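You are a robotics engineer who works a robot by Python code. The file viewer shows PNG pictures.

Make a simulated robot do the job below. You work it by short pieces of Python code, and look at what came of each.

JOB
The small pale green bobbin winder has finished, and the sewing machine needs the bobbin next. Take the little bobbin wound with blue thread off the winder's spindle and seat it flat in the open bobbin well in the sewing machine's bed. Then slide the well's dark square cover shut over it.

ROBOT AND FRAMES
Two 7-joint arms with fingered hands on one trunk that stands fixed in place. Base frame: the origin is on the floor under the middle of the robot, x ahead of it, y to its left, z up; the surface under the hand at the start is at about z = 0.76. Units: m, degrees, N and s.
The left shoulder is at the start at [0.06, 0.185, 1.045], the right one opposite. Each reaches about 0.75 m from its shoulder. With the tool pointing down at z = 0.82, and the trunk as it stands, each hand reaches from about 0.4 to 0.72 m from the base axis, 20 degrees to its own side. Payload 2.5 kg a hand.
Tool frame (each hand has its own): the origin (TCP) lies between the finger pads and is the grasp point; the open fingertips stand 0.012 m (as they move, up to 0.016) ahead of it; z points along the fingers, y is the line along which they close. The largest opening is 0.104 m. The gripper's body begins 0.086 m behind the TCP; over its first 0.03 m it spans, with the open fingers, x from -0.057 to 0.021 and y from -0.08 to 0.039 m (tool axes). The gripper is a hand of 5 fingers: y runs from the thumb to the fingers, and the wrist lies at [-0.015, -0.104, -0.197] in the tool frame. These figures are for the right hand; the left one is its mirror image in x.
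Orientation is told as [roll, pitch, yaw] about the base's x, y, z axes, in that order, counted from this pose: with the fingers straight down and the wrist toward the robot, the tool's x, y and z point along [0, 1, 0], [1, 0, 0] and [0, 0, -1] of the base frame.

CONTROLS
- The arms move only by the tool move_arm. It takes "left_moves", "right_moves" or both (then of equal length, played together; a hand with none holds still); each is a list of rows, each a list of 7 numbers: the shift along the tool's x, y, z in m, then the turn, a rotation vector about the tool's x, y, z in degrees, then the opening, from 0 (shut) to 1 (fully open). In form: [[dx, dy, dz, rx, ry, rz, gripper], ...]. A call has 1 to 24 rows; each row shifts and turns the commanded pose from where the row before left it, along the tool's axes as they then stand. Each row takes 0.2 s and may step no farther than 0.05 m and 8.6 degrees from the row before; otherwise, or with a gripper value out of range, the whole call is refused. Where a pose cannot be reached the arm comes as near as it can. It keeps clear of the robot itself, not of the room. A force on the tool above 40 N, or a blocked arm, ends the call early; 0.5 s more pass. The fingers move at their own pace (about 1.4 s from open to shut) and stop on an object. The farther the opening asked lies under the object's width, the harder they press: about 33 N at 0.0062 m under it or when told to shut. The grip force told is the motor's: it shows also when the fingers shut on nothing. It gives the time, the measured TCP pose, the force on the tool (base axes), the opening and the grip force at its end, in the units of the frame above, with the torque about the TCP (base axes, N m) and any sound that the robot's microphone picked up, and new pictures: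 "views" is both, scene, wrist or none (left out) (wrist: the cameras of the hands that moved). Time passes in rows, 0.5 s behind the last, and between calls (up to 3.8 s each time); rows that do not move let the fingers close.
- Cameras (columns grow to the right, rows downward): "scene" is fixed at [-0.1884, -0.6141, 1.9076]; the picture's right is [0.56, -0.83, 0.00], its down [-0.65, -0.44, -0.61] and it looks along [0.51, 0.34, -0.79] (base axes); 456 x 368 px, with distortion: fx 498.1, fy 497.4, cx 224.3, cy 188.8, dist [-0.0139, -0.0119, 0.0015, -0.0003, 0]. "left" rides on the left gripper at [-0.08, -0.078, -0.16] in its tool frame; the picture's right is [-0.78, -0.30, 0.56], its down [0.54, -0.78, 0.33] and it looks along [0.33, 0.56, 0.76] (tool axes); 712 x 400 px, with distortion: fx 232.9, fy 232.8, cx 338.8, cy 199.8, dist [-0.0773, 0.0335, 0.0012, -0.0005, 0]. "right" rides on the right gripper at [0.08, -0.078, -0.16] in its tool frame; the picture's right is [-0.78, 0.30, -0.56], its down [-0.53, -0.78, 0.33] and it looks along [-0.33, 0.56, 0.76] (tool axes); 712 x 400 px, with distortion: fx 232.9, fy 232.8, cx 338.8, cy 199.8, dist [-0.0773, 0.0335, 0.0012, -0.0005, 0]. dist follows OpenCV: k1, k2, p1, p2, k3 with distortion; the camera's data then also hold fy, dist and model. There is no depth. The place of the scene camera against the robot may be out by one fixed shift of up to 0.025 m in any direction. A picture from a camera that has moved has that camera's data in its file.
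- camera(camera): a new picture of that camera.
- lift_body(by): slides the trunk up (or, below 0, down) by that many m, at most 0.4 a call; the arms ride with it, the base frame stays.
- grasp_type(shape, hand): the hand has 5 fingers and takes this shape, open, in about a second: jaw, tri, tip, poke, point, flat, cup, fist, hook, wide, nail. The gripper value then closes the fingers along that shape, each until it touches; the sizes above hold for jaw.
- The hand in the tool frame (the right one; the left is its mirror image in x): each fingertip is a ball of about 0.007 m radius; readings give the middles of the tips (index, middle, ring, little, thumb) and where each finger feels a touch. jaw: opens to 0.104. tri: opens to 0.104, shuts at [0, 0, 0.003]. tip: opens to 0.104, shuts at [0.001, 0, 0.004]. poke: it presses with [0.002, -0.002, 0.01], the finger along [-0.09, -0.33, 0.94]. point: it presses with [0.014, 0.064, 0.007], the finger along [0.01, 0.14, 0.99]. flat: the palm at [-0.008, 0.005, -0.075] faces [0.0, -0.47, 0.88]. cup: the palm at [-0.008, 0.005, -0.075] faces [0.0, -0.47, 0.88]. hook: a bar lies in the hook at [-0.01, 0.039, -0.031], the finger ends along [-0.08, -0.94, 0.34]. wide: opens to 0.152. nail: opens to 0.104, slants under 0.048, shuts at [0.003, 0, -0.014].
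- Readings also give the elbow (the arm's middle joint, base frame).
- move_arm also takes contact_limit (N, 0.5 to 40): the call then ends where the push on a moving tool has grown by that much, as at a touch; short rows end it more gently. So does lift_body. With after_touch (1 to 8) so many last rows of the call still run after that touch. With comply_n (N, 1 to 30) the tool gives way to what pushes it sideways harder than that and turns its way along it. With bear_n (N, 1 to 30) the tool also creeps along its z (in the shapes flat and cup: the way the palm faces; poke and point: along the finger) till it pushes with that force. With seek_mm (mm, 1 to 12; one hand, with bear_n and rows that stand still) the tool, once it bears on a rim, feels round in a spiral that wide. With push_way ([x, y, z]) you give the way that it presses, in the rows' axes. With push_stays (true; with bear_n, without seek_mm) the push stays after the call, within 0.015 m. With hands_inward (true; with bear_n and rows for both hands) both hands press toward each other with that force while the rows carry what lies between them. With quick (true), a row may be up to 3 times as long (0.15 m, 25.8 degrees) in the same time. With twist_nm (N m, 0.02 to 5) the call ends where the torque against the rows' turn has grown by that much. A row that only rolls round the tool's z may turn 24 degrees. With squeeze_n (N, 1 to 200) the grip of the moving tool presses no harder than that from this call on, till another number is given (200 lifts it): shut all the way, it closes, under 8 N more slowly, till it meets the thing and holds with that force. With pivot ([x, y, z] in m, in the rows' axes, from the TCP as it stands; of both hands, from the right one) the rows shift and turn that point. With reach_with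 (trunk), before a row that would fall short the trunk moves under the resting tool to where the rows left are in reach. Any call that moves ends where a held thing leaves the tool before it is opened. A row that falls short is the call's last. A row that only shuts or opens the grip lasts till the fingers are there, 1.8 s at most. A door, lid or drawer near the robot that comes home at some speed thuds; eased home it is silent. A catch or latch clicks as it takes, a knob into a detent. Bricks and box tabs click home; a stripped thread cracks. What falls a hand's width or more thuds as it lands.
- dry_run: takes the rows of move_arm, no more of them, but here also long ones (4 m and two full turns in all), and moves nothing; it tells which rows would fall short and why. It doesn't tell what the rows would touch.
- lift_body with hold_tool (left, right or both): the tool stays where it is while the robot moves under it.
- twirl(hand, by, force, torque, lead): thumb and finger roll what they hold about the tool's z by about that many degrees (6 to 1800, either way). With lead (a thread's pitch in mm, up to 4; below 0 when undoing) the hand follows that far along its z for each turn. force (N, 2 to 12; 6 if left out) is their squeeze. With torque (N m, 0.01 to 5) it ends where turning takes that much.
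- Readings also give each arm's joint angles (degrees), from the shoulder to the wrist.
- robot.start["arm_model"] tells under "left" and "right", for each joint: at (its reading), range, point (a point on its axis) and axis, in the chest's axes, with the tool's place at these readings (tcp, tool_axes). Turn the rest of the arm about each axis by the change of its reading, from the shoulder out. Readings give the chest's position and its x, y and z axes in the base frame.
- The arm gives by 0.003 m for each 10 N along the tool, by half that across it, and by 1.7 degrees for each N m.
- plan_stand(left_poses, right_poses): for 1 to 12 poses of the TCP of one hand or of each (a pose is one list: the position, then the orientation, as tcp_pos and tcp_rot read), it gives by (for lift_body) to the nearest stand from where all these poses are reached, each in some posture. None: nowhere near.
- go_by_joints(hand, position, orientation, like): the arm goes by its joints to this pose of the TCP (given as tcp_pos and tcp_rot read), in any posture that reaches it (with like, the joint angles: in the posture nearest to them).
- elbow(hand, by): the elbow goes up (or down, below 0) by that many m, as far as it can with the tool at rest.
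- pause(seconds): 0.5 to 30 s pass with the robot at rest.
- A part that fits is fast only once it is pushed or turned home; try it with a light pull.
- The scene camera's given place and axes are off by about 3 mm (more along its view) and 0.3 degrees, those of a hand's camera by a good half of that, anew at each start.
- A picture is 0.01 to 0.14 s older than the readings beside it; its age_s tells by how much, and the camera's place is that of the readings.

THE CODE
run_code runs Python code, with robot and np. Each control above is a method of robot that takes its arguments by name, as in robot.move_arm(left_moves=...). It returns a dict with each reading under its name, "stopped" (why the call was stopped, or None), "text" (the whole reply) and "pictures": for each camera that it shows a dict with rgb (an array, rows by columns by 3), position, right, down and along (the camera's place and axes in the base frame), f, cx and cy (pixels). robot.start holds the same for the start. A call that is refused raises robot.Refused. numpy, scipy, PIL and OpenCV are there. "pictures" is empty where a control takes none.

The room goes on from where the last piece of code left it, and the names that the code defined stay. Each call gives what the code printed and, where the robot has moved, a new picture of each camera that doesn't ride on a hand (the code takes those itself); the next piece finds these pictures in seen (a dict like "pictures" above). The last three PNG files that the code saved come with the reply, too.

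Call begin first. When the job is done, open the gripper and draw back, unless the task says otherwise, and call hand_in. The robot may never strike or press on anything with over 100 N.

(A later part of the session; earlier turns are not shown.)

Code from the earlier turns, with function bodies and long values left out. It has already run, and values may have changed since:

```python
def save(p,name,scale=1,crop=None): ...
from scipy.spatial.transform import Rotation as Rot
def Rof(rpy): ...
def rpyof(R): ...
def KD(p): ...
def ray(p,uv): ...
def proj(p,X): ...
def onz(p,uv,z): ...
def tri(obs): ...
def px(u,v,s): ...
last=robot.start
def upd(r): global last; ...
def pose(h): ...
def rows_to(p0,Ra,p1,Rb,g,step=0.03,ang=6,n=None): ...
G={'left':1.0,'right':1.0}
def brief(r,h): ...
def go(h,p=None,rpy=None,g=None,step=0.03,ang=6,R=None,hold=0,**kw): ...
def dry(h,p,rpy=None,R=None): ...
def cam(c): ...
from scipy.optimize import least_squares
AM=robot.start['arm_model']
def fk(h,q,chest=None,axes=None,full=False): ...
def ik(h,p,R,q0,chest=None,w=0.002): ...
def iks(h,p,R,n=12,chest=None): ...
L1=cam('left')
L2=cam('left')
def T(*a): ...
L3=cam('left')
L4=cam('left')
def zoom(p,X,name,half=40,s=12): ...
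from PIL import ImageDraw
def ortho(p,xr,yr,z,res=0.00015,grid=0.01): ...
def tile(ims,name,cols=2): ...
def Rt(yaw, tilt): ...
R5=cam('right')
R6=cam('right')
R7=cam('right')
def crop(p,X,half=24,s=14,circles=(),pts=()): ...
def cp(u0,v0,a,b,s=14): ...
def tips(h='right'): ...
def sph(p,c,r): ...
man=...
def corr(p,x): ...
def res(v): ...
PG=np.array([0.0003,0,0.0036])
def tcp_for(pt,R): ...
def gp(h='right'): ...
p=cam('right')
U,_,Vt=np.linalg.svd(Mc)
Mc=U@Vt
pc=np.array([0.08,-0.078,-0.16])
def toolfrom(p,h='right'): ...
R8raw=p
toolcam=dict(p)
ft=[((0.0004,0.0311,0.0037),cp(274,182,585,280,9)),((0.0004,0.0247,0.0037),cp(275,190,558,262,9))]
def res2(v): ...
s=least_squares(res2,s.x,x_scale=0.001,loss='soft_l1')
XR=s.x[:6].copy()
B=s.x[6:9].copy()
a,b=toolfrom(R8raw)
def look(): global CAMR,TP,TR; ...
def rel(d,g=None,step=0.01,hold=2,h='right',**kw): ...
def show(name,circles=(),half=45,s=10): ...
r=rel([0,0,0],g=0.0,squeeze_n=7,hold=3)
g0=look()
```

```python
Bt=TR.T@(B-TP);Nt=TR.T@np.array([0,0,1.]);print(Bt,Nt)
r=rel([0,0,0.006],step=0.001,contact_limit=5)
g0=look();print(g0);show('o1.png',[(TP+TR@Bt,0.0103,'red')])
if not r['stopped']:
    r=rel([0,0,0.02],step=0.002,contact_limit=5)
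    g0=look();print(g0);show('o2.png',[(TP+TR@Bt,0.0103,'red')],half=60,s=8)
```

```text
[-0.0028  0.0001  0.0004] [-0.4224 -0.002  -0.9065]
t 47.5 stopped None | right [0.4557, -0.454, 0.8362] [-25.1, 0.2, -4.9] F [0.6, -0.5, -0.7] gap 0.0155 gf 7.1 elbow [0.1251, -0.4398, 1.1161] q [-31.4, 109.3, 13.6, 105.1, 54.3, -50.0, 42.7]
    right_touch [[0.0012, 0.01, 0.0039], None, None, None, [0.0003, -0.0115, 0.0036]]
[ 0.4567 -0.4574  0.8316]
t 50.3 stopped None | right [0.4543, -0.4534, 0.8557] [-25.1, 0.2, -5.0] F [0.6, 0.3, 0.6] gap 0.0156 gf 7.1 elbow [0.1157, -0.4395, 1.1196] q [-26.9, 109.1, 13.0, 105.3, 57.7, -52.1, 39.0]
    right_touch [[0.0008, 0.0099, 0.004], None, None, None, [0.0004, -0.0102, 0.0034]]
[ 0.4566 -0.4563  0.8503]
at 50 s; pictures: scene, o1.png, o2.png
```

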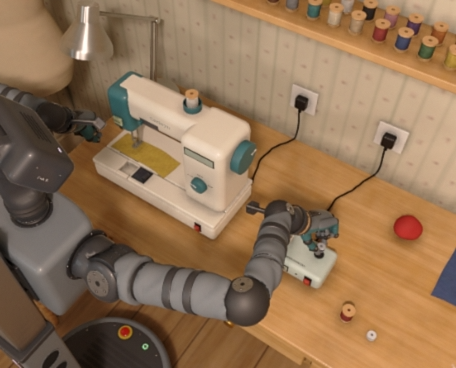

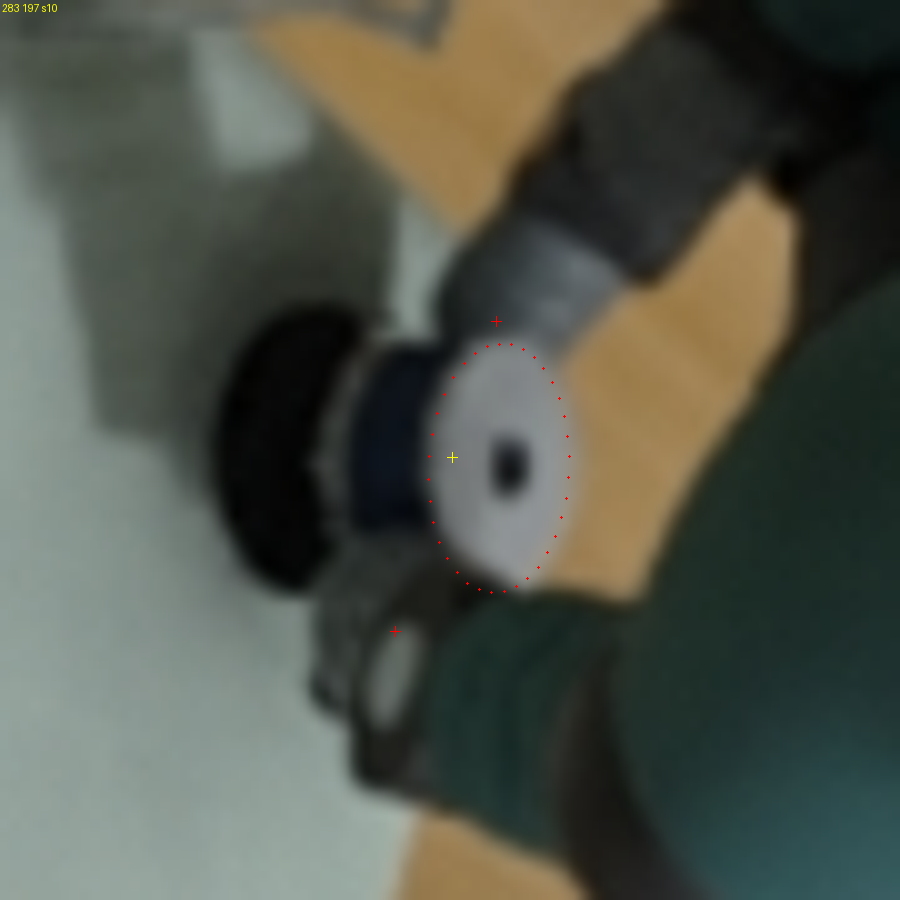

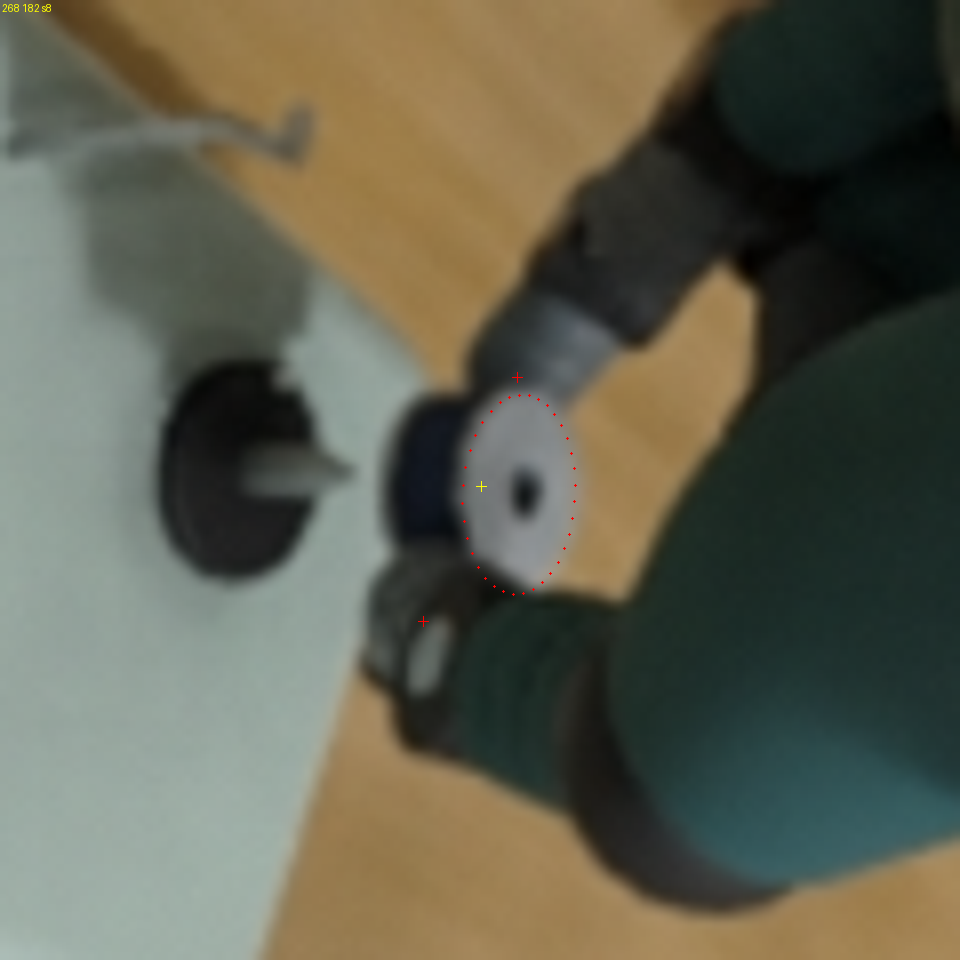

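```python
rel([0,0,0.06],step=0.015,hold=0)
dry('left',[0.34,0.22,0.96],[0,0,10])
dry('left',[0.33,0.36,0.98],[0,0,-40])
def plan(h,wps,q0,chest=None,n=4):
    q=np.array(q0,float);p0,Ra=wps[0]
    lo,hi=np.array(AM[h]['range']).T
    for p1,Rb in wps[1:]:
        rv=Rot.from_matrix(Ra.T@Rb).as_rotvec()
        for s_ in np.linspace(0,1,n+1)[1:]:
            p=np.array(p0)*(1-s_)+np.array(p1)*s_;R=Ra@Rot.from_rotvec(rv*s_).as_matrix()
            q,e=ik(h,p,R,q,chest)
            pts=fk(h,q,chest,full=True)[2]
            print(p.round(3),q.round(0),'e %.2f'%e,'el',pts[3].round(2),'wr',pts[5].round(2),'cam',(p+R@pc).round(2))
        p0,Ra=p1,Rb
wps=[pose('right'),([0.36,-0.36,0.92],Rt(40,10)),([0.32,-0.22,0.91],Rt(70,5)),([0.32,-0.05,0.90],Rt(70,5)),([0.36,0.09,0.88],Rt(60,25)),([0.3965,0.11,0.845],Rt(55,25))]
plan('right',wps,last['right_joint angles'],n=3)
print()
plan('right',wps,last['right_joint angles'],chest=np.array([0.002,0,1.2]),n=3)
```

```text
t 51.6 stopped None | right [0.454, -0.4545, 0.9161] [-25.1, 0.2, -4.9] F [-1.0, -0.7, 0.3] gap 0.0156 gf 6.8 elbow [0.1062, -0.4383, 1.1352] q [-16.8, 110.6, 13.5, 104.3, 67.9, -58.4, 29.6]
    right_touch [[0.0015, 0.0099, 0.004], None, None, None, [-0.0003, -0.0109, 0.0027]]
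every row is in reach
left fingertips at the last pose, as now bent (base frame): [[0.339, 0.212, 1.017], [0.334, 0.228, 1.017], [0.328, 0.242, 1.022], [0.327, 0.254, 1.027], [0.364, 0.203, 0.979]]
every row is in reach
left fingertips at the last pose, as now bent (base frame): [[0.325, 0.358, 1.037], [0.333, 0.371, 1.037], [0.341, 0.385, 1.042], [0.349, 0.393, 1.047], [0.333, 0.332, 0.999]]
[ 0.423 -0.423  0.917] [  3.  88.  12. 110.  71. -72.   4.] e 0.00 el [ 0.08 -0.45  1.04] wr [ 0.32 -0.39  1.11] cam [ 0.33 -0.31  1.04]
[ 0.391 -0.392  0.919] [-13.  78.  38. 113.  81. -80. -14.] e 0.00 el [ 0.06 -0.45  1.  ] wr [ 0.29 -0.4   1.12] cam [ 0.27 -0.32  1.05]
[ 0.36 -0.36  0.92] [-18.  74.  47. 115.  94. -84. -27.] e 0.00 el [ 0.05 -0.45  0.98] wr [ 0.27 -0.41  1.12] cam [ 0.23 -0.33  1.06]
[ 0.347 -0.313  0.917] [-16.  75.  43. 120. 100. -83. -28.] e 0.00 el [ 0.06 -0.45  0.99] wr [ 0.27 -0.38  1.11] cam [ 0.22 -0.31  1.06]
[ 0.333 -0.267  0.913] [-11.  79.  34. 124. 106. -80. -30.] e 0.00 el [ 0.07 -0.45  1.  ] wr [ 0.27 -0.35  1.11] cam [ 0.21 -0.28  1.06]
[ 0.32 -0.22  0.91] [  6.  86.  12. 128. 114. -72. -33.] e 0.00 el [ 0.08 -0.45  1.03] wr [ 0.28 -0.32  1.11] cam [ 0.21 -0.26  1.06]
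[ 0.32  -0.163  0.907] [ 71.  80. -54. 134. 106. -68. -18.] e 0.00 el [ 0.12 -0.45  1.04] wr [ 0.28 -0.26  1.1 ] cam [ 0.21 -0.2   1.06]
[ 0.32  -0.107  0.903] [ 83.  68. -67. 137.  97. -66.  -2.] e 0.00 el [ 0.18 -0.43  1.04] wr [ 0.28 -0.2   1.1 ] cam [ 0.21 -0.15  1.06]
[ 0.32 -0.05  0.9 ] [ 89.  54. -74. 136.  88. -65.  13.] e 0.00 el [ 0.23 -0.39  1.05] wr [ 0.28 -0.15  1.1 ] cam [ 0.21 -0.09  1.05]
[ 0.333 -0.003  0.893] [ 95.  40. -83. 135.  72. -68.  30.] e 0.00 el [ 0.28 -0.34  1.07] wr [ 0.27 -0.09  1.09] cam [ 0.2  -0.03  1.03]
[0.347 0.043 0.887] [101.  24. -91. 131.  61. -71.  44.] e 0.00 el [ 0.31 -0.28  1.09] wr [ 0.26 -0.03  1.08] cam [0.2  0.03 1.01]
[0.36 0.09 0.88] [104.   9. -96. 122.  55. -76.  53.] e 0.00 el [ 0.32 -0.21  1.11] wr [0.25 0.03 1.07] cam [0.2  0.09 0.99]
[0.372 0.097 0.868] [101.   7. -97. 118.  53. -76.  52.] e 0.00 el [ 0.32 -0.2   1.09] wr [0.26 0.04 1.05] cam [0.21 0.1  0.98]
[0.384 0.103 0.857] [ 98.   6. -97. 114.  50. -77.  51.] e 0.00 el [ 0.33 -0.19  1.08] wr [0.27 0.05 1.04] cam [0.22 0.12 0.97]
[0.396 0.11  0.845] [ 94.   4. -97. 110.  48. -78.  50.] e 0.00 el [ 0.33 -0.18  1.06] wr [0.28 0.06 1.03] cam [0.24 0.13 0.96]

[ 0.423 -0.423  0.917] [-29. 100.   2. 109.  48. -35.  34.] e 0.00 el [ 0.1  -0.45  1.23] wr [ 0.32 -0.39  1.11] cam [ 0.33 -0.31  1.04]
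[ 0.391 -0.392  0.919] [  0. 104. -31. 113.  70. -21.   6.] e 0.00 el [ 0.08 -0.45  1.25] wr [ 0.29 -0.4   1.12] cam [ 0.27 -0.32  1.05]
[ 0.36 -0.36  0.92] [ 27. 103. -55. 114. 108. -24. -43.] e 0.00 el [ 0.05 -0.45  1.24] wr [ 0.27 -0.41  1.12] cam [ 0.23 -0.33  1.06]
[ 0.347 -0.313  0.917] [ 42.  99. -67. 119. 104. -30. -44.] e 0.00 el [ 0.05 -0.45  1.22] wr [ 0.27 -0.38  1.11] cam [ 0.22 -0.31  1.06]
[ 0.333 -0.267  0.913] [ 34.  95. -58. 123. 103. -34. -46.] e 0.00 el [ 0.06 -0.45  1.21] wr [ 0.27 -0.35  1.11] cam [ 0.21 -0.28  1.06]
[ 0.32 -0.22  0.91] [ 16.  88. -37. 126.  98. -41. -46.] e 0.00 el [ 0.08 -0.45  1.18] wr [ 0.28 -0.32  1.11] cam [ 0.21 -0.26  1.06]
[ 0.32  -0.163  0.907] [ 27.  77. -47. 131.  79. -48. -26.] e 0.00 el [ 0.11 -0.44  1.14] wr [ 0.28 -0.26  1.1 ] cam [ 0.21 -0.2   1.06]
[ 0.32  -0.107  0.903] [ 39.  65. -60. 133.  65. -54.  -9.] e 0.00 el [ 0.15 -0.42  1.11] wr [ 0.28 -0.2   1.1 ] cam [ 0.21 -0.15  1.06]
[ 0.32 -0.05  0.9 ] [ 47.  53. -70. 133.  54. -59.   4.] e 0.00 el [ 0.19 -0.39  1.08] wr [ 0.28 -0.15  1.1 ] cam [ 0.21 -0.09  1.05]
[ 0.333 -0.003  0.893] [ 51.  39. -78. 131.  36. -67.  18.] e 0.00 el [ 0.23 -0.34  1.06] wr [ 0.27 -0.09  1.09] cam [ 0.2  -0.03  1.03]
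[0.347 0.043 0.887] [ 53.  25. -85. 124.  23. -75.  27.] e 0.00 el [ 0.26 -0.28  1.05] wr [ 0.26 -0.03  1.08] cam [0.2  0.03 1.01]
[0.36 0.09 0.88] [ 51.  11. -87. 114.  13. -83.  29.] e 0.00 el [ 0.27 -0.22  1.03] wr [0.25 0.03 1.07] cam [0.2  0.09 0.99]
[0.372 0.097 0.868] [ 47.   9. -84. 109.  10. -81.  26.] e 0.00 el [ 0.26 -0.21  1.02] wr [0.26 0.04 1.05] cam [0.21 0.1  0.98]
[0.384 0.103 0.857] [ 45.   7. -83. 104.   8. -79.  25.] e 0.00 el [ 0.25 -0.2   1.01] wr [0.27 0.05 1.04] cam [0.22 0.12 0.97]
[0.396 0.11  0.845] [ 44.   5. -82.  98.   7. -77.  25.] e 0.00 el [ 0.25 -0.19  1.01] wr [0.28 0.06 1.03] cam [0.24 0.13 0.96]
at 52 s; pictures: scene
```

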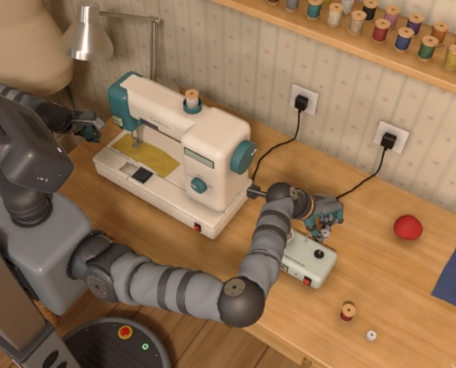

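```python
go('left',[0.335,0.22,0.96],[0,0,10],g=0,step=0.02)
go('left',[0.32,0.34,0.98],[0,0,-45],g=0,step=0.02,ang=5)
dry('right',[0.35,-0.37,0.95],R=Rt(40,12))
go('right',[0.35,-0.37,0.95],R=Rt(40,12),step=0.015,ang=4)
dry('right',[0.315,-0.25,0.95],R=Rt(70,10))
go('right',[0.315,-0.25,0.95],R=Rt(70,10),step=0.015,ang=4)
look();save(CAMR,'r.png',2);L5=cam('left');save(L5,'l.png',2)
```

```text
t 53.3 stopped None | left [0.336, 0.2189, 0.9612] [0.0, 0.0, 9.8] F [0.1, -0.8, 0.4] gap 0.0 gf 0.0 elbow [0.1276, 0.4424, 1.095] q [126.9, 76.2, -93.3, 143.0, 85.2, -93.6, 74.6]
t 54.9 stopped stopped in row 6 (left hand): the arm was blocked (forearm on something outside); the commanded pose is now the measured one | left [0.3313, 0.2641, 0.969] [0.1, -0.2, -11.3] F [0.4, 0.0, -0.5] gap 0.0 gf 0.0 elbow [0.0599, 0.4574, 1.0479] q [126.2, 93.6, -90.2, 135.7, 94.4, -84.9, 32.8]
every row is in reach
right fingertips at the last pose, as now bent (base frame): [[0.36, -0.361, 0.945], [0.345, -0.368, 1.008], [0.353, -0.38, 1.019], [0.359, -0.39, 1.027], [0.338, -0.38, 0.947]]
t 57.7 stopped None | right [0.3499, -0.3685, 0.9487] [-12.2, 0.1, 39.7] F [-0.7, 0.0, -0.7] gap 0.0166 gf 6.7 elbow [-0.0053, -0.4397, 1.1181] q [50.4, 114.1, -40.1, 116.0, 119.9, -57.1, -37.3]
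    right_touch [[0.002, 0.0097, 0.0035], None, None, None, [0.0004, -0.0111, 0.0032]]
every row is in reach
right fingertips at the last pose, as now bent (base frame): [[0.319, -0.238, 0.947], [0.312, -0.253, 1.01], [0.326, -0.26, 1.02], [0.335, -0.265, 1.027], [0.31, -0.267, 0.948]]
t 59.9 stopped None | right [0.3148, -0.2496, 0.9519] [-9.8, -0.1, 70.2] F [-0.4, -0.3, 0.0] gap 0.0166 gf 7.0 elbow [0.0346, -0.4531, 1.0859] q [52.3, 101.9, -31.1, 126.6, 126.5, -68.5, -44.2]
    right_touch [[0.0006, 0.0097, 0.004], None, None, None, [0.0001, -0.0111, 0.0029]]
at 60 s; pictures: scene, r.png, l.png
```

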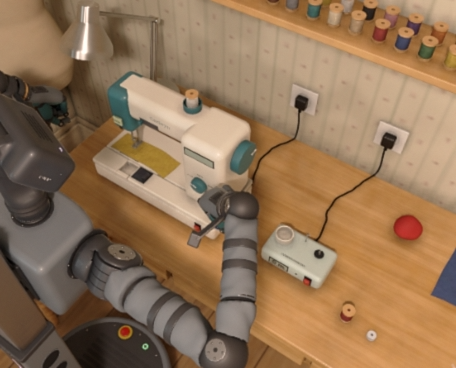

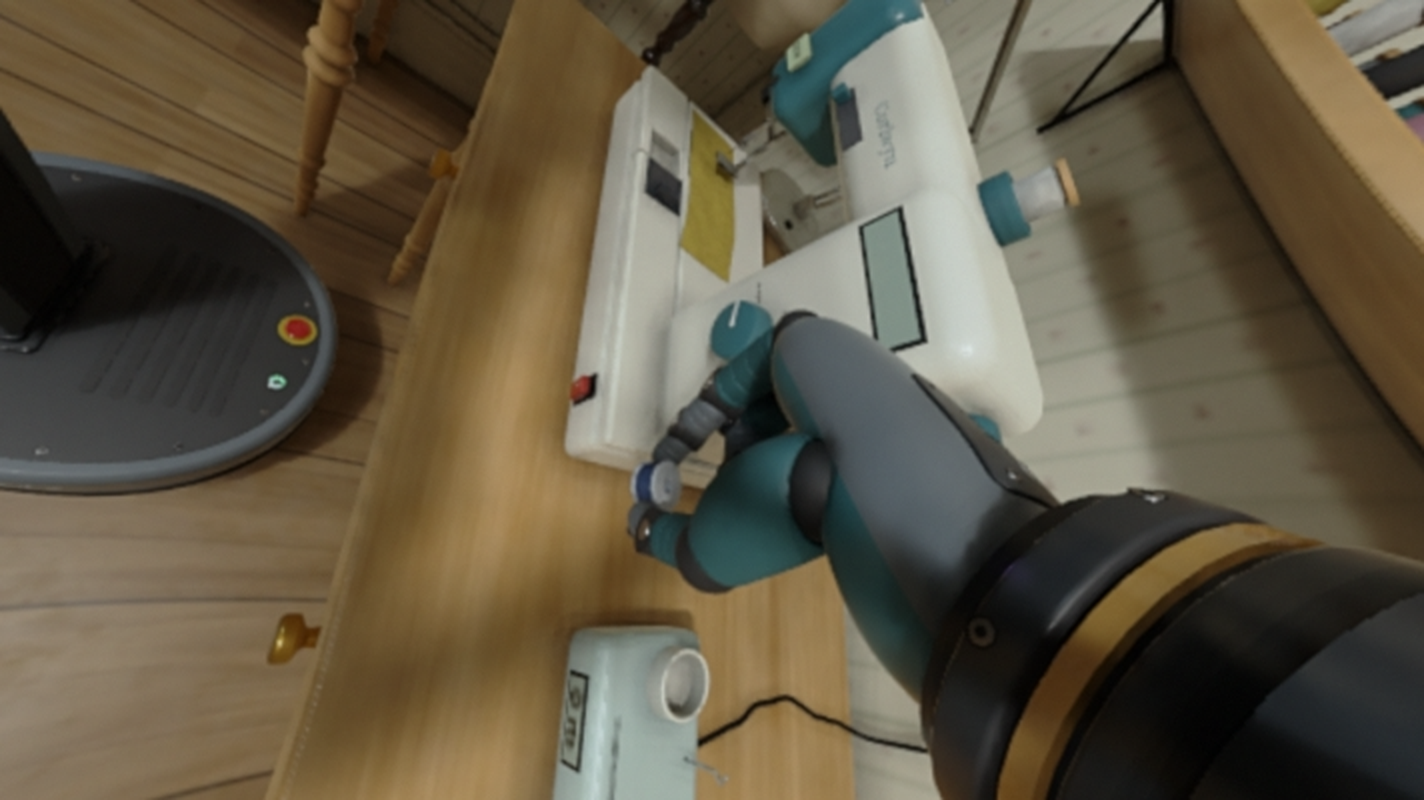

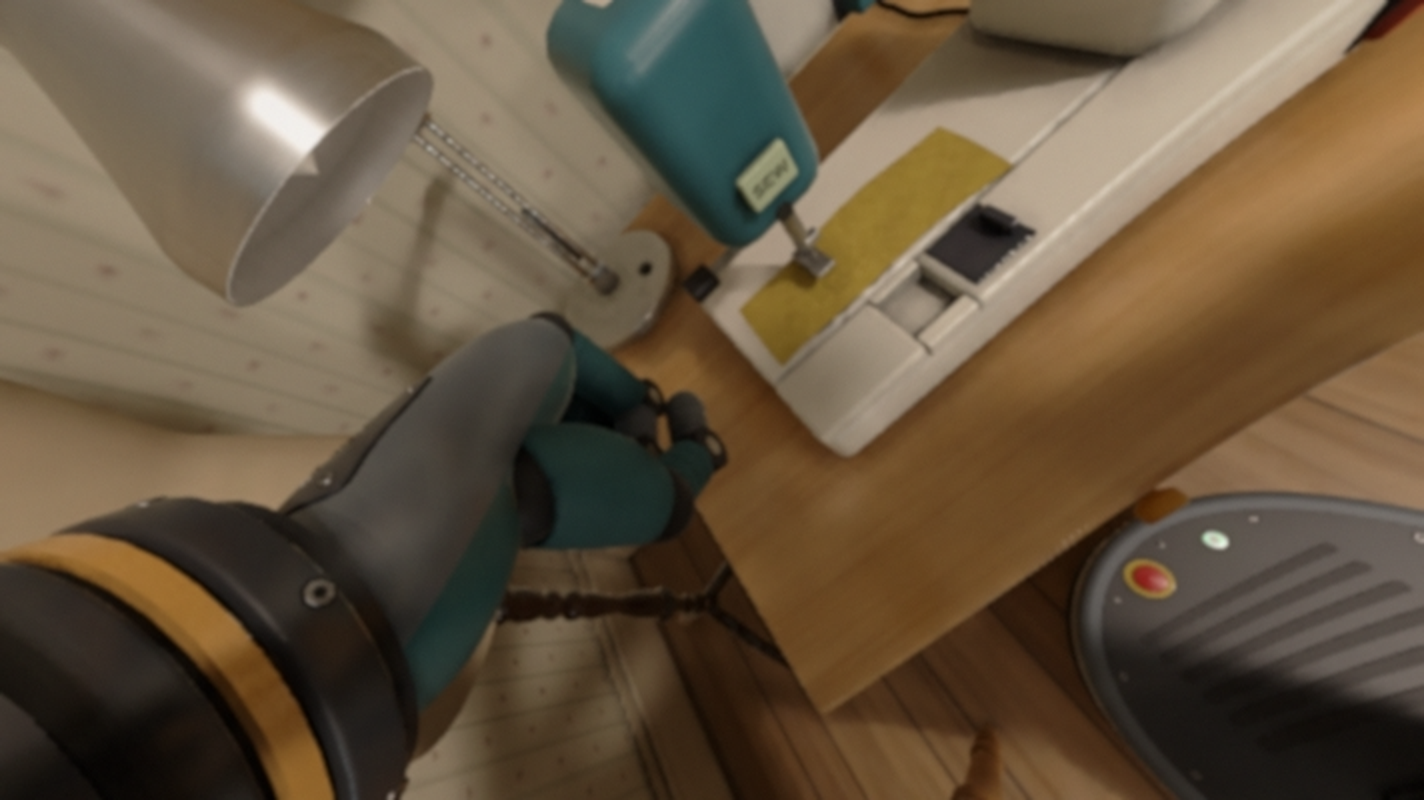

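```python
r=upd(robot.elbow(hand='left',by=0.10));brief(r,'left');print(r['text'][-300:])
for n,p,u,v in (('L1',L1,880,732),('L2',L2,881,742),('L3',L3,852,706),('L5',L5,987,731),('R',CAMR,300,213)):
    print(n,onz(p,px(u,v,2),0))
print(onz(CAMR,px(395,282,2),0),onz(CAMR,px(374,62,2),0), onz(L3,px(655,692,2),0),onz(L4,px(612,685,2),0))
print(fk('left',[126.2, 93.6, -90.2, 135.7, 94.4, -84.9, 32.8],full=True)[2])
L6=cam('left');save(L6,'l.png',2)
```

```text
t 61.2 stopped stopped (left hand): the arm was blocked (forearm on something outside); the commanded pose is now the measured one | left [0.3312, 0.2634, 0.9689] [0.3, -0.1, -11.5] F [-0.6, 0.5, 0.1] gap 0.0 gf 0.1 elbow [0.0636, 0.4571, 1.0467] q [125.7, 93.5, -89.8, 135.8, 94.4, -84.8, 32.7]
k travel left (down, up): [-0.602, 0.248]
chest position: [0.0033, -0.0014, 1.0456]
chest axes: [[1.0, 0.0003, -0.0038], [-0.0003, 1.0, 0.0015], [0.0038, -0.0015, 1.0]]
stops so far: 2
stopped (left hand): the arm was blocked (forearm on something outside); the commanded pose is now the measured one
L1 [0.0975 0.3894 0.    ]
L2 [0.0961 0.3933 0.    ]
L3 [0.0985 0.3873 0.    ]
L5 [0.0948 0.3913 0.    ]
R [0.0855 0.3798 0.    ]
[0.2888 0.3102 0.    ] [0.0898 0.8752 0.    ] [0.0914 0.8946 0.    ] [0.0477 1.0006 0.    ]
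[[0.0602 0.1242 1.0456]
 [0.0601 0.1844 1.0457]
 [0.056  0.2653 1.0428]
 [0.0625 0.4551 1.0476]
 [0.1224 0.4152 1.091 ]
 [0.2266 0.2989 1.1665]
 [0.2593 0.2926 1.1227]]
at 61 s; pictures: scene, l.png
```

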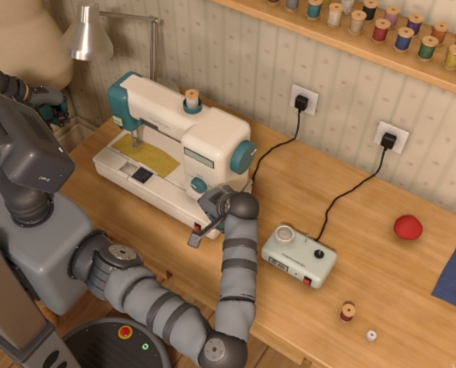

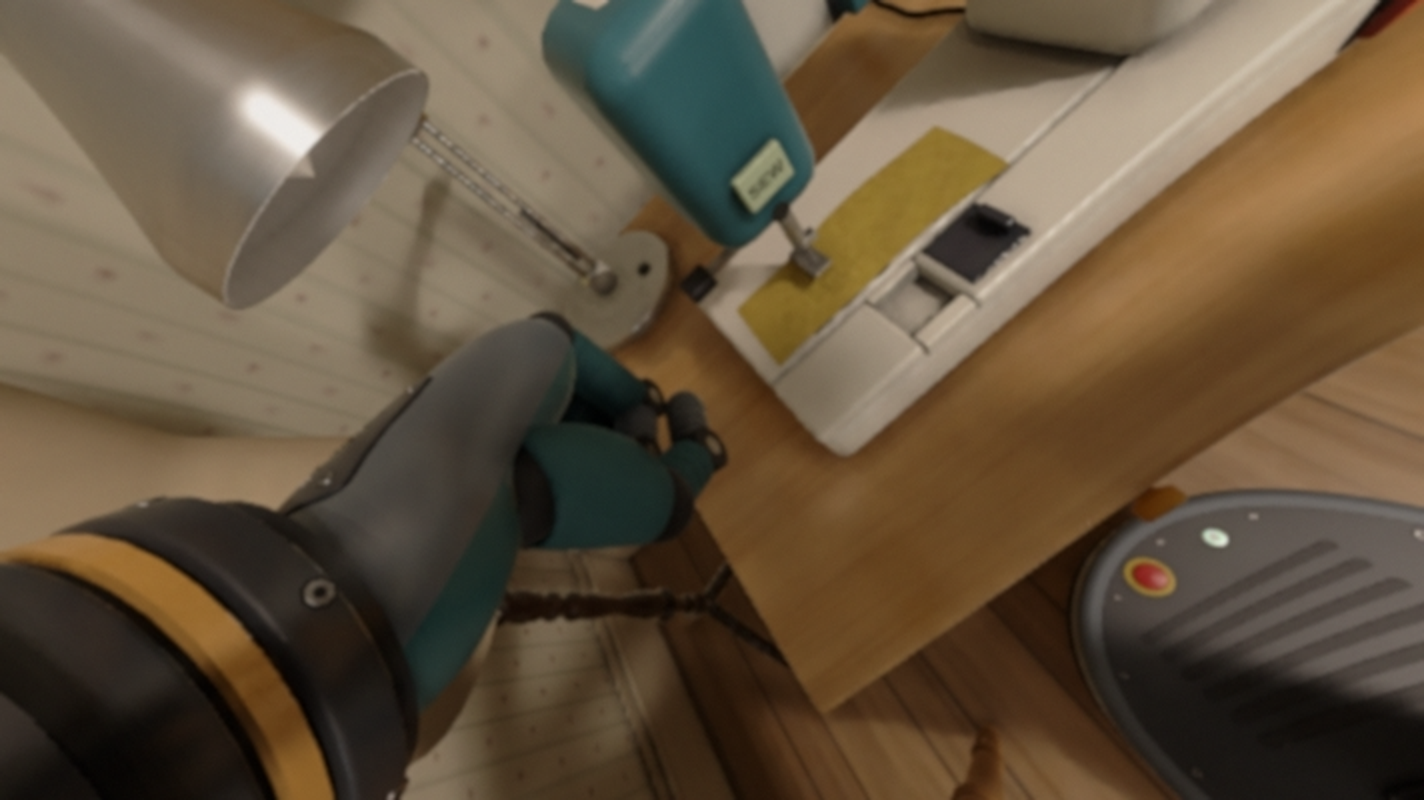

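```python
r=go('left',[0.338,0.243,0.968],[0,0,-3],g=0,step=0.007,ang=3)
if not r['stopped']:
    r=go('left',[0.34,0.22,0.965],[0,0,8],g=0,step=0.007,ang=3)
print(r['text'][-300:])
```

```text
t 62.4 stopped None | left [0.3376, 0.2429, 0.9686] [0.0, -0.2, -3.0] F [0.5, 0.2, -0.7] gap 0.0 gf 0.0 elbow [0.088, 0.4539, 1.0669] q [124.6, 86.7, -89.6, 138.7, 89.3, -87.1, 49.6]
t 63.6 stopped None | left [0.3382, 0.2209, 0.9641] [0.1, -0.1, 8.2] F [-0.5, 0.3, -0.9] gap 0.0 gf 0.1 elbow [0.1271, 0.445, 1.0926] q [123.8, 77.0, -89.8, 141.9, 85.4, -93.3, 71.5]
8, -67.6, -44.8]
right_elbow: [0.0328, -0.4501, 1.0881]
left joints allow a turn about the tool's z of: [230.0, -120.0]
trunk travel left (down, up): [-0.602, 0.248]
chest position: [0.0008, 0.0009, 1.0459]
chest axes: [[1.0, 0.0, -0.0021], [0.0, 1.0, 0.0005], [0.0021, -0.0005, 1.0]]
stops so far: 2
at 64 s; pictures: scene
```

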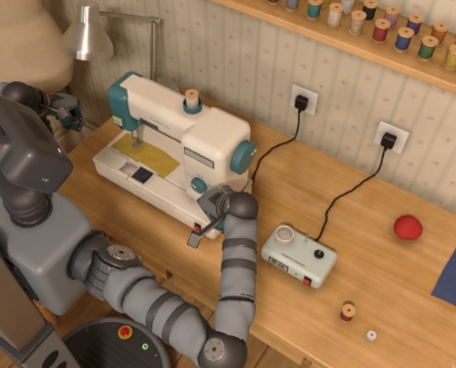

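```python
for z in (1.0,1.05,1.10,1.15):
    r=go('left',[0.35,0.21,z],[0,0,8],g=0,step=0.012,ang=3)
    if r['stopped'] or r['left_elbow'][0]<0.10: break
L7=cam('left');save(L7,'l.png',2)
```

```text
t 64.7 stopped None | left [0.3508, 0.2104, 1.0001] [0.0, 0.1, 7.6] F [0.6, -0.2, -0.9] gap 0.0 gf 0.0 elbow [0.1494, 0.4328, 1.1126] q [126.4, 70.5, -86.4, 134.9, 90.2, -96.5, 70.4]
t 66.0 stopped None | left [0.3491, 0.2077, 1.0505] [0.1, 0.2, 8.0] F [1.0, 0.0, 1.1] gap 0.0 gf 0.2 elbow [0.1525, 0.4238, 1.1384] q [132.8, 65.6, -84.3, 126.6, 96.5, -101.8, 67.8]
t 67.4 stopped None | left [0.3493, 0.2127, 1.1003] [-0.4, 0.0, 8.1] F [0.2, 0.1, -0.2] gap 0.0 gf 0.0 elbow [0.1628, 0.4099, 1.1561] q [136.5, 60.9, -80.9, 116.3, 99.6, -107.3, 63.3]
t 68.8 stopped None | left [0.3507, 0.2073, 1.1503] [0.3, -0.3, 8.1] F [-0.5, -0.3, -0.7] gap 0.0 gf 0.0 elbow [0.1616, 0.3913, 1.1906] q [143.5, 54.0, -83.5, 105.0, 101.8, -110.5, 59.0]
at 69 s; pictures: scene, l.png
```

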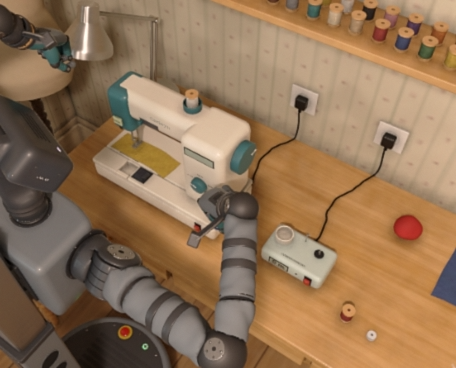

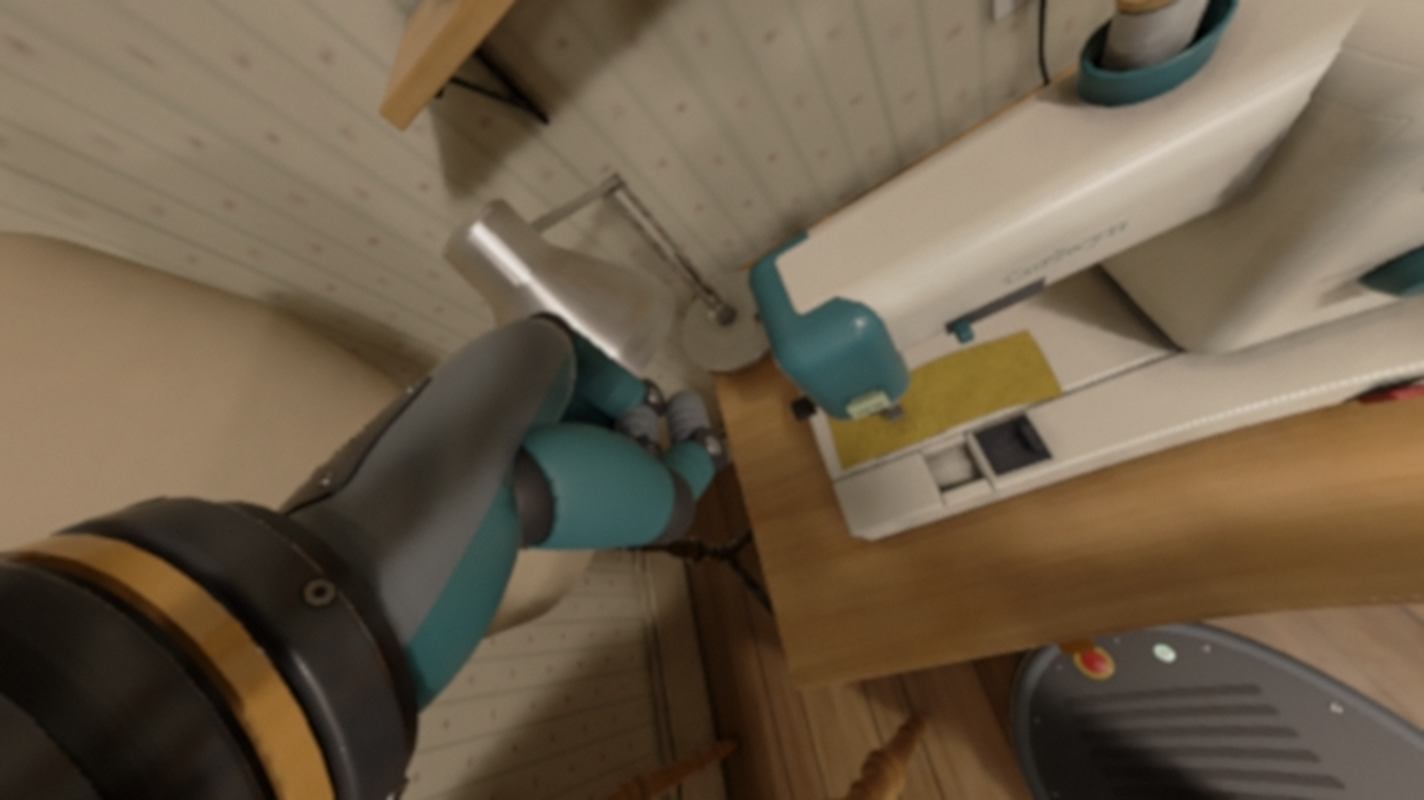

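```python
for p,R in (([0.315,-0.15,0.95],Rt(70,10)),([0.315,-0.06,0.945],Rt(70,10)),([0.33,0.02,0.92],Rt(65,15))):
    dry('right',p,R=R)
    r=go('right',p,R=R,step=0.012,ang=3)
    if r['stopped'] or r['right_elbow'][0]>0.32: break
look();save(CAMR,'r.png',2);L8=cam('left');save(L8,'l.png',2)
```

```text
every row is in reach
right fingertips at the last pose, as now bent (base frame): [[0.321, -0.137, 0.946], [0.314, -0.151, 1.008], [0.327, -0.158, 1.019], [0.337, -0.163, 1.026], [0.311, -0.166, 0.947]]
t 71.1 stopped None | right [0.3172, -0.1506, 0.9516] [-10.1, 0.2, 70.1] F [-0.1, -0.4, 0.0] gap 0.0131 gf 7.5 elbow [0.1609, -0.4331, 1.0051] q [59.8, 68.1, -26.1, 137.0, 102.6, -84.3, -6.7]
    right_touch [[0.0021, 0.009, 0.0041], None, None, None, [-0.0006, -0.0111, 0.0041]]
every row is in reach
right fingertips at the last pose, as now bent (base frame): [[0.319, -0.046, 0.939], [0.312, -0.061, 1.002], [0.325, -0.068, 1.013], [0.335, -0.074, 1.02], [0.308, -0.076, 0.939]]
t 73.9 stopped None | right [0.3152, -0.0595, 0.9433] [-10.3, -0.1, 70.0] F [0.5, -0.3, -0.1] gap 0.0131 gf 6.7 elbow [0.2541, -0.3687, 0.9981] q [71.8, 44.6, -41.9, 139.7, 86.7, -90.4, 15.0]
    right_touch [[0.0023, 0.0089, 0.0046], None, None, None, [-0.0001, -0.0109, 0.0043]]
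every row is in reach
right fingertips at the last pose, as now bent (base frame): [[0.335, 0.033, 0.916], [0.322, 0.021, 0.978], [0.334, 0.013, 0.99], [0.343, 0.007, 0.998], [0.322, 0.005, 0.916]]
t 76.1 stopped None | right [0.3305, 0.0226, 0.9198] [-14.9, 0.1, 64.8] F [-0.6, 0.4, -0.3] gap 0.0141 gf 7.1 elbow [0.308, -0.2789, 1.0016] q [76.6, 23.9, -59.5, 135.0, 64.0, -95.2, 30.0]
    right_touch [[0.0012, 0.0102, 0.0046], None, None, None, [0.0008, -0.0112, 0.0035]]
at 76 s; pictures: scene, r.png, l.png
```

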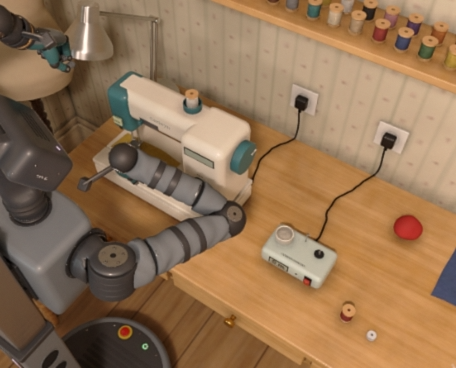

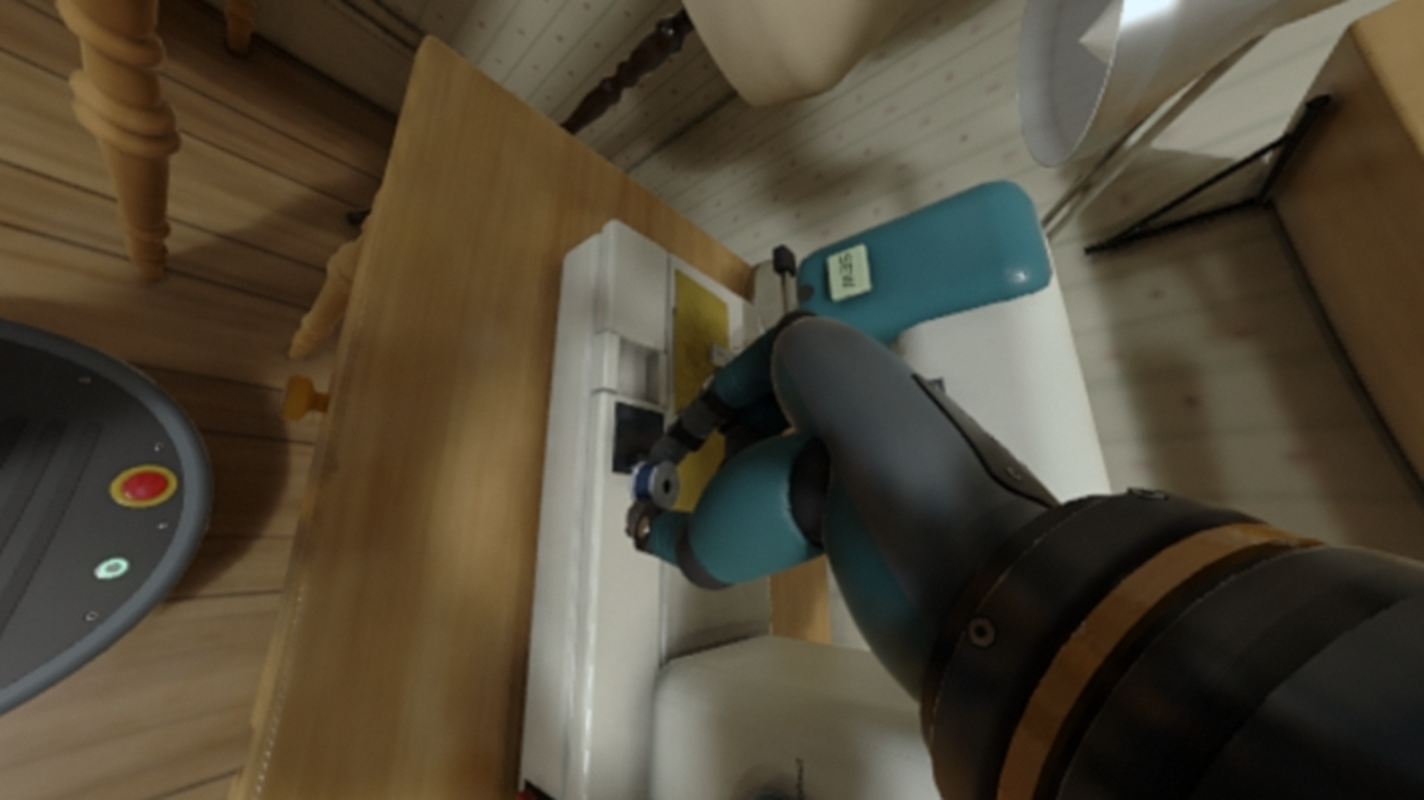

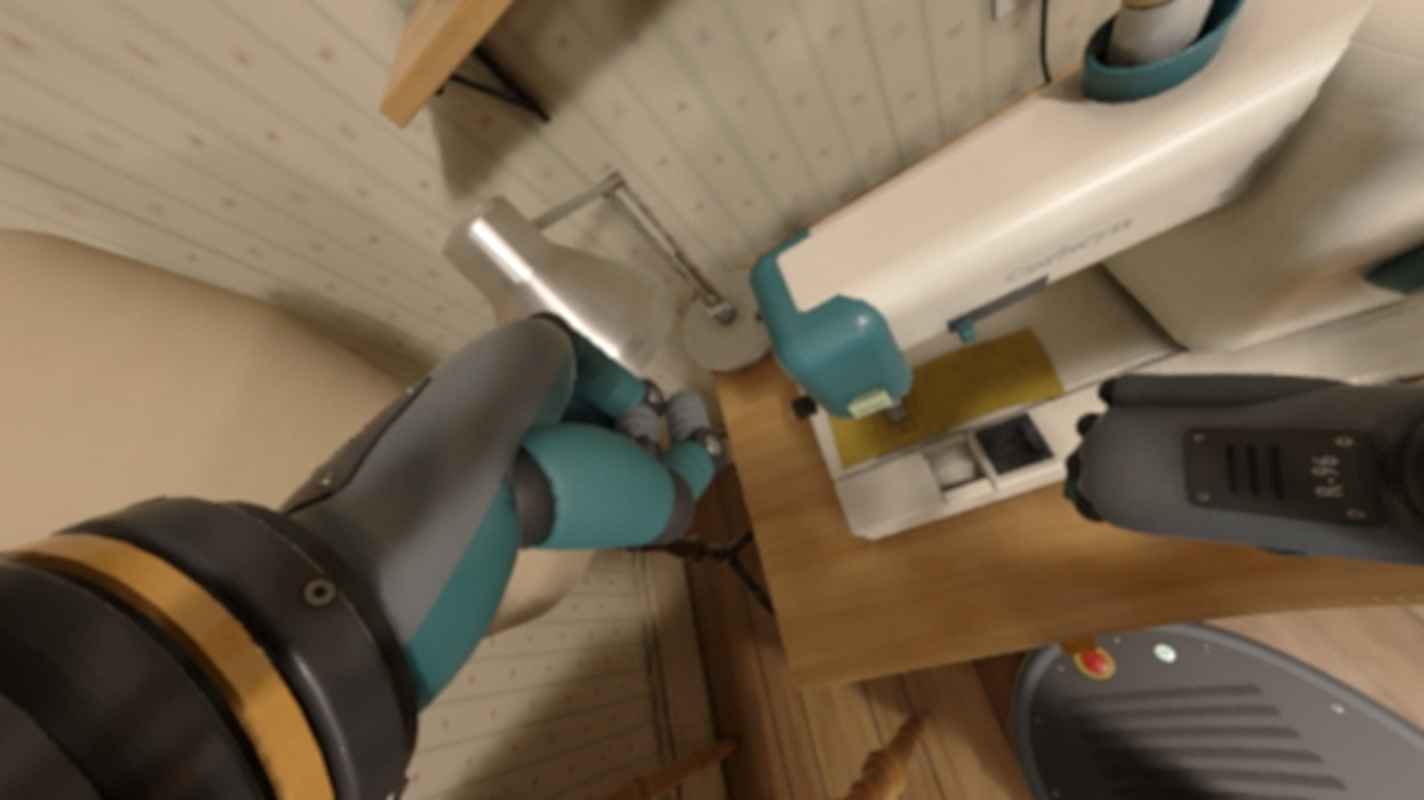

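```python
def circ_n(c,n,r,col):
    n=np.array(n)/np.linalg.norm(n);a=np.cross(n,[1,0,0.01]);a/=np.linalg.norm(a);b=np.cross(n,a)
    return [c+r*(np.cos(t)*a+np.sin(t)*b) for t in np.linspace(0,2*np.pi,37)]
def showb(name,Bt_=None,Nt_=None,half=30,s=16,extra=()):
    Bt_=Bt if Bt_ is None else Bt_;Nt_=Nt if Nt_ is None else Nt_
    im=crop(CAMR,TP+TR@PG,half=half,s=s,pts=extra)
    u,v=proj(CAMR,TP+TR@PG)[0];u0,v0=int(round(u))-half,int(round(v))-half
    d=ImageDraw.Draw(im)
    for c,col in ((Bt_,'red'),(Bt_-0.0108*Nt_,'lime')):
        for a,b in proj(CAMR,np.array(circ_n(TP+TR@c,TR@Nt_,0.0105,col))):
            x,y=(a-u0+.5)*s-.5,(b-v0+.5)*s-.5;d.ellipse([x-1.5,y-1.5,x+1.5,y+1.5],fill=col)
    im.save(name)
showb('o1.png');print(last['right_fingertips'])
R9=CAMR
tile([ortho(p,(0.36,0.435),(0.025,0.135),0.835) for p in (R9,L6,L7,L4)],'o.png')
```

```text
[[0.0004, 0.0139, 0.0043], [-0.008, -0.0023, -0.0576], [-0.0255, -0.0039, -0.0656], [-0.0363, -0.0067, -0.071], [0.0013, -0.0168, 0.0029]]
at 76 s; pictures: o1.png, o.png
```

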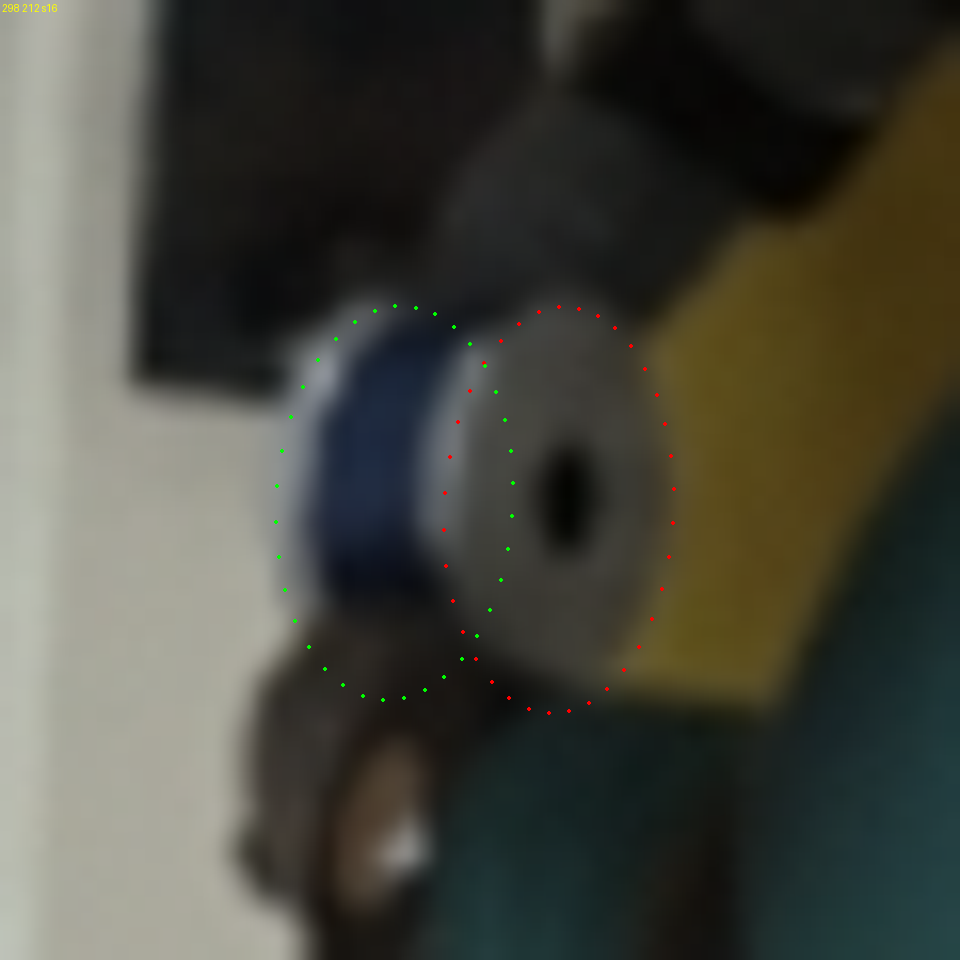

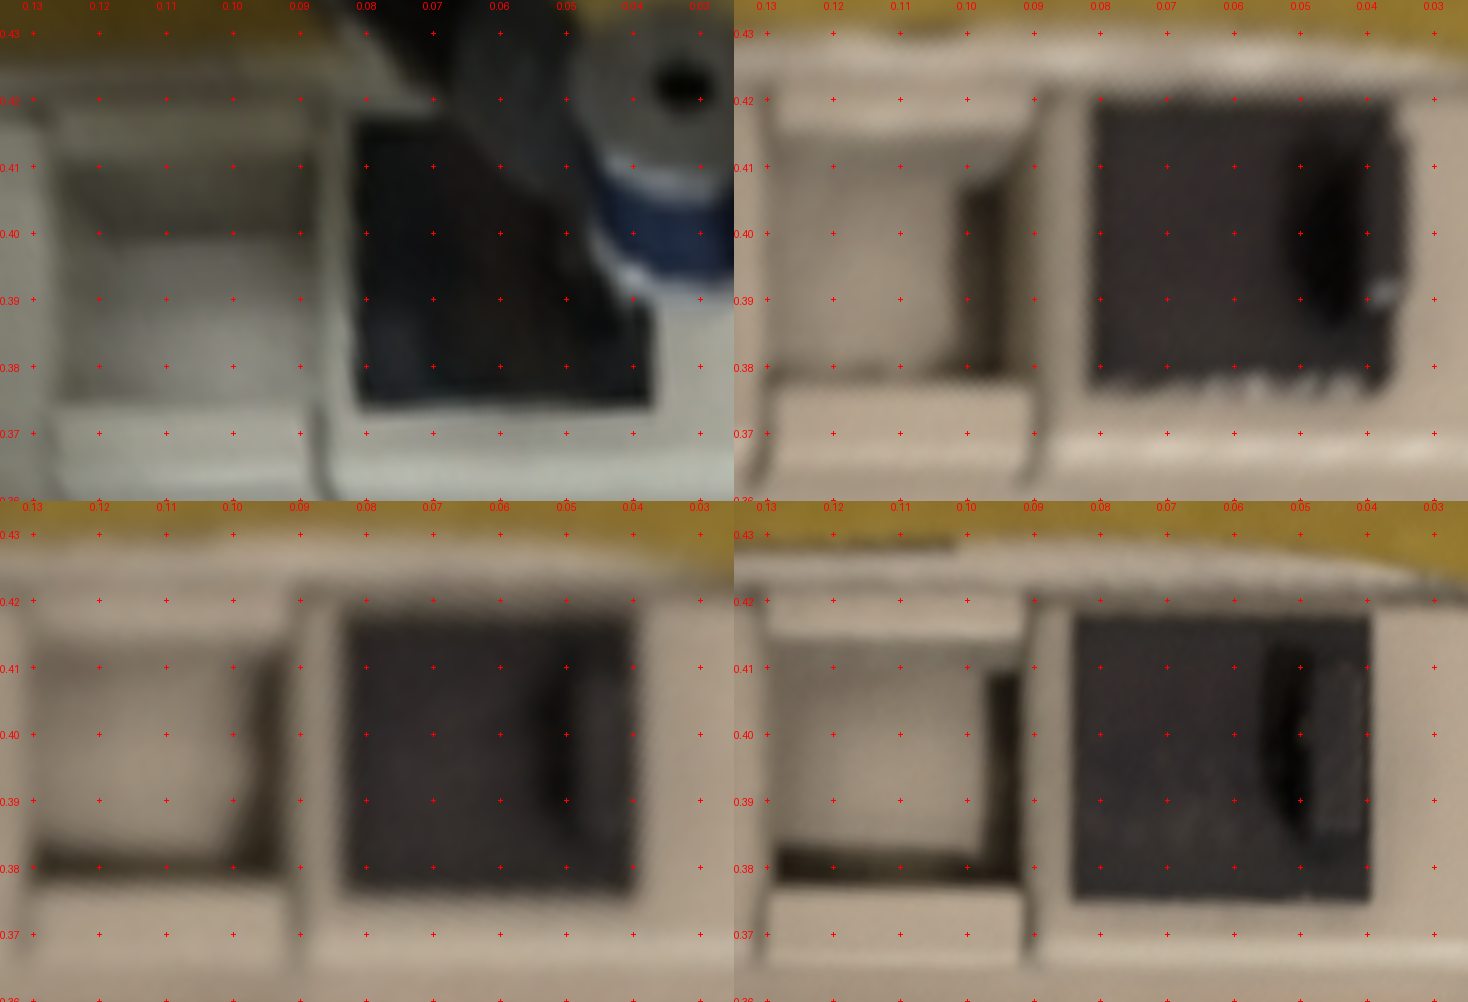

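```python
r=upd(robot.elbow(hand='right',by=0.09));brief(r,'right')
RW=Rt(55,25)
if not r['stopped']:
    dry('right',[0.355,0.085,0.885],R=RW)
    r=go('right',[0.355,0.085,0.885],R=RW,step=0.01,ang=3,hold=2)
    look();R10=CAMR;save(CAMR,'r.png',2);L9=cam('left');save(L9,'l.png',2)
    tile([ortho(p,(0.36,0.435),(0.025,0.135),0.833) for p in (R9,R10,L6,L4)],'o.png')
```

```text
t 77.5 stopped None | right [0.3305, 0.0223, 0.9197] [-14.9, 0.0, 64.9] F [-0.2, 0.4, -0.5] gap 0.0141 gf 7.7 elbow [0.2968, -0.309, 1.0889] q [99.6, 31.4, -80.5, 134.9, 71.5, -74.3, 38.4]
    right_touch [[0.0006, 0.0106, 0.0034], None, None, None, [-0.0002, -0.0108, 0.0027]]
every row is in reach
right fingertips at the last pose, as now bent (base frame): [[0.363, 0.094, 0.881], [0.339, 0.091, 0.941], [0.348, 0.083, 0.956], [0.354, 0.076, 0.965], [0.345, 0.07, 0.882]]
t 79.6 stopped None | right [0.3537, 0.0834, 0.8863] [-24.7, -0.1, 55.0] F [0.4, 0.5, 0.1] gap 0.0141 gf 6.9 elbow [0.3265, -0.2024, 1.0935] q [99.3, 7.7, -91.5, 124.0, 53.6, -86.0, 56.3]
    right_touch [[0.0007, 0.01, 0.004], None, None, None, [-0.0001, -0.0112, 0.0038]]
at 80 s; pictures: scene, r.png, l.png, o.png
```

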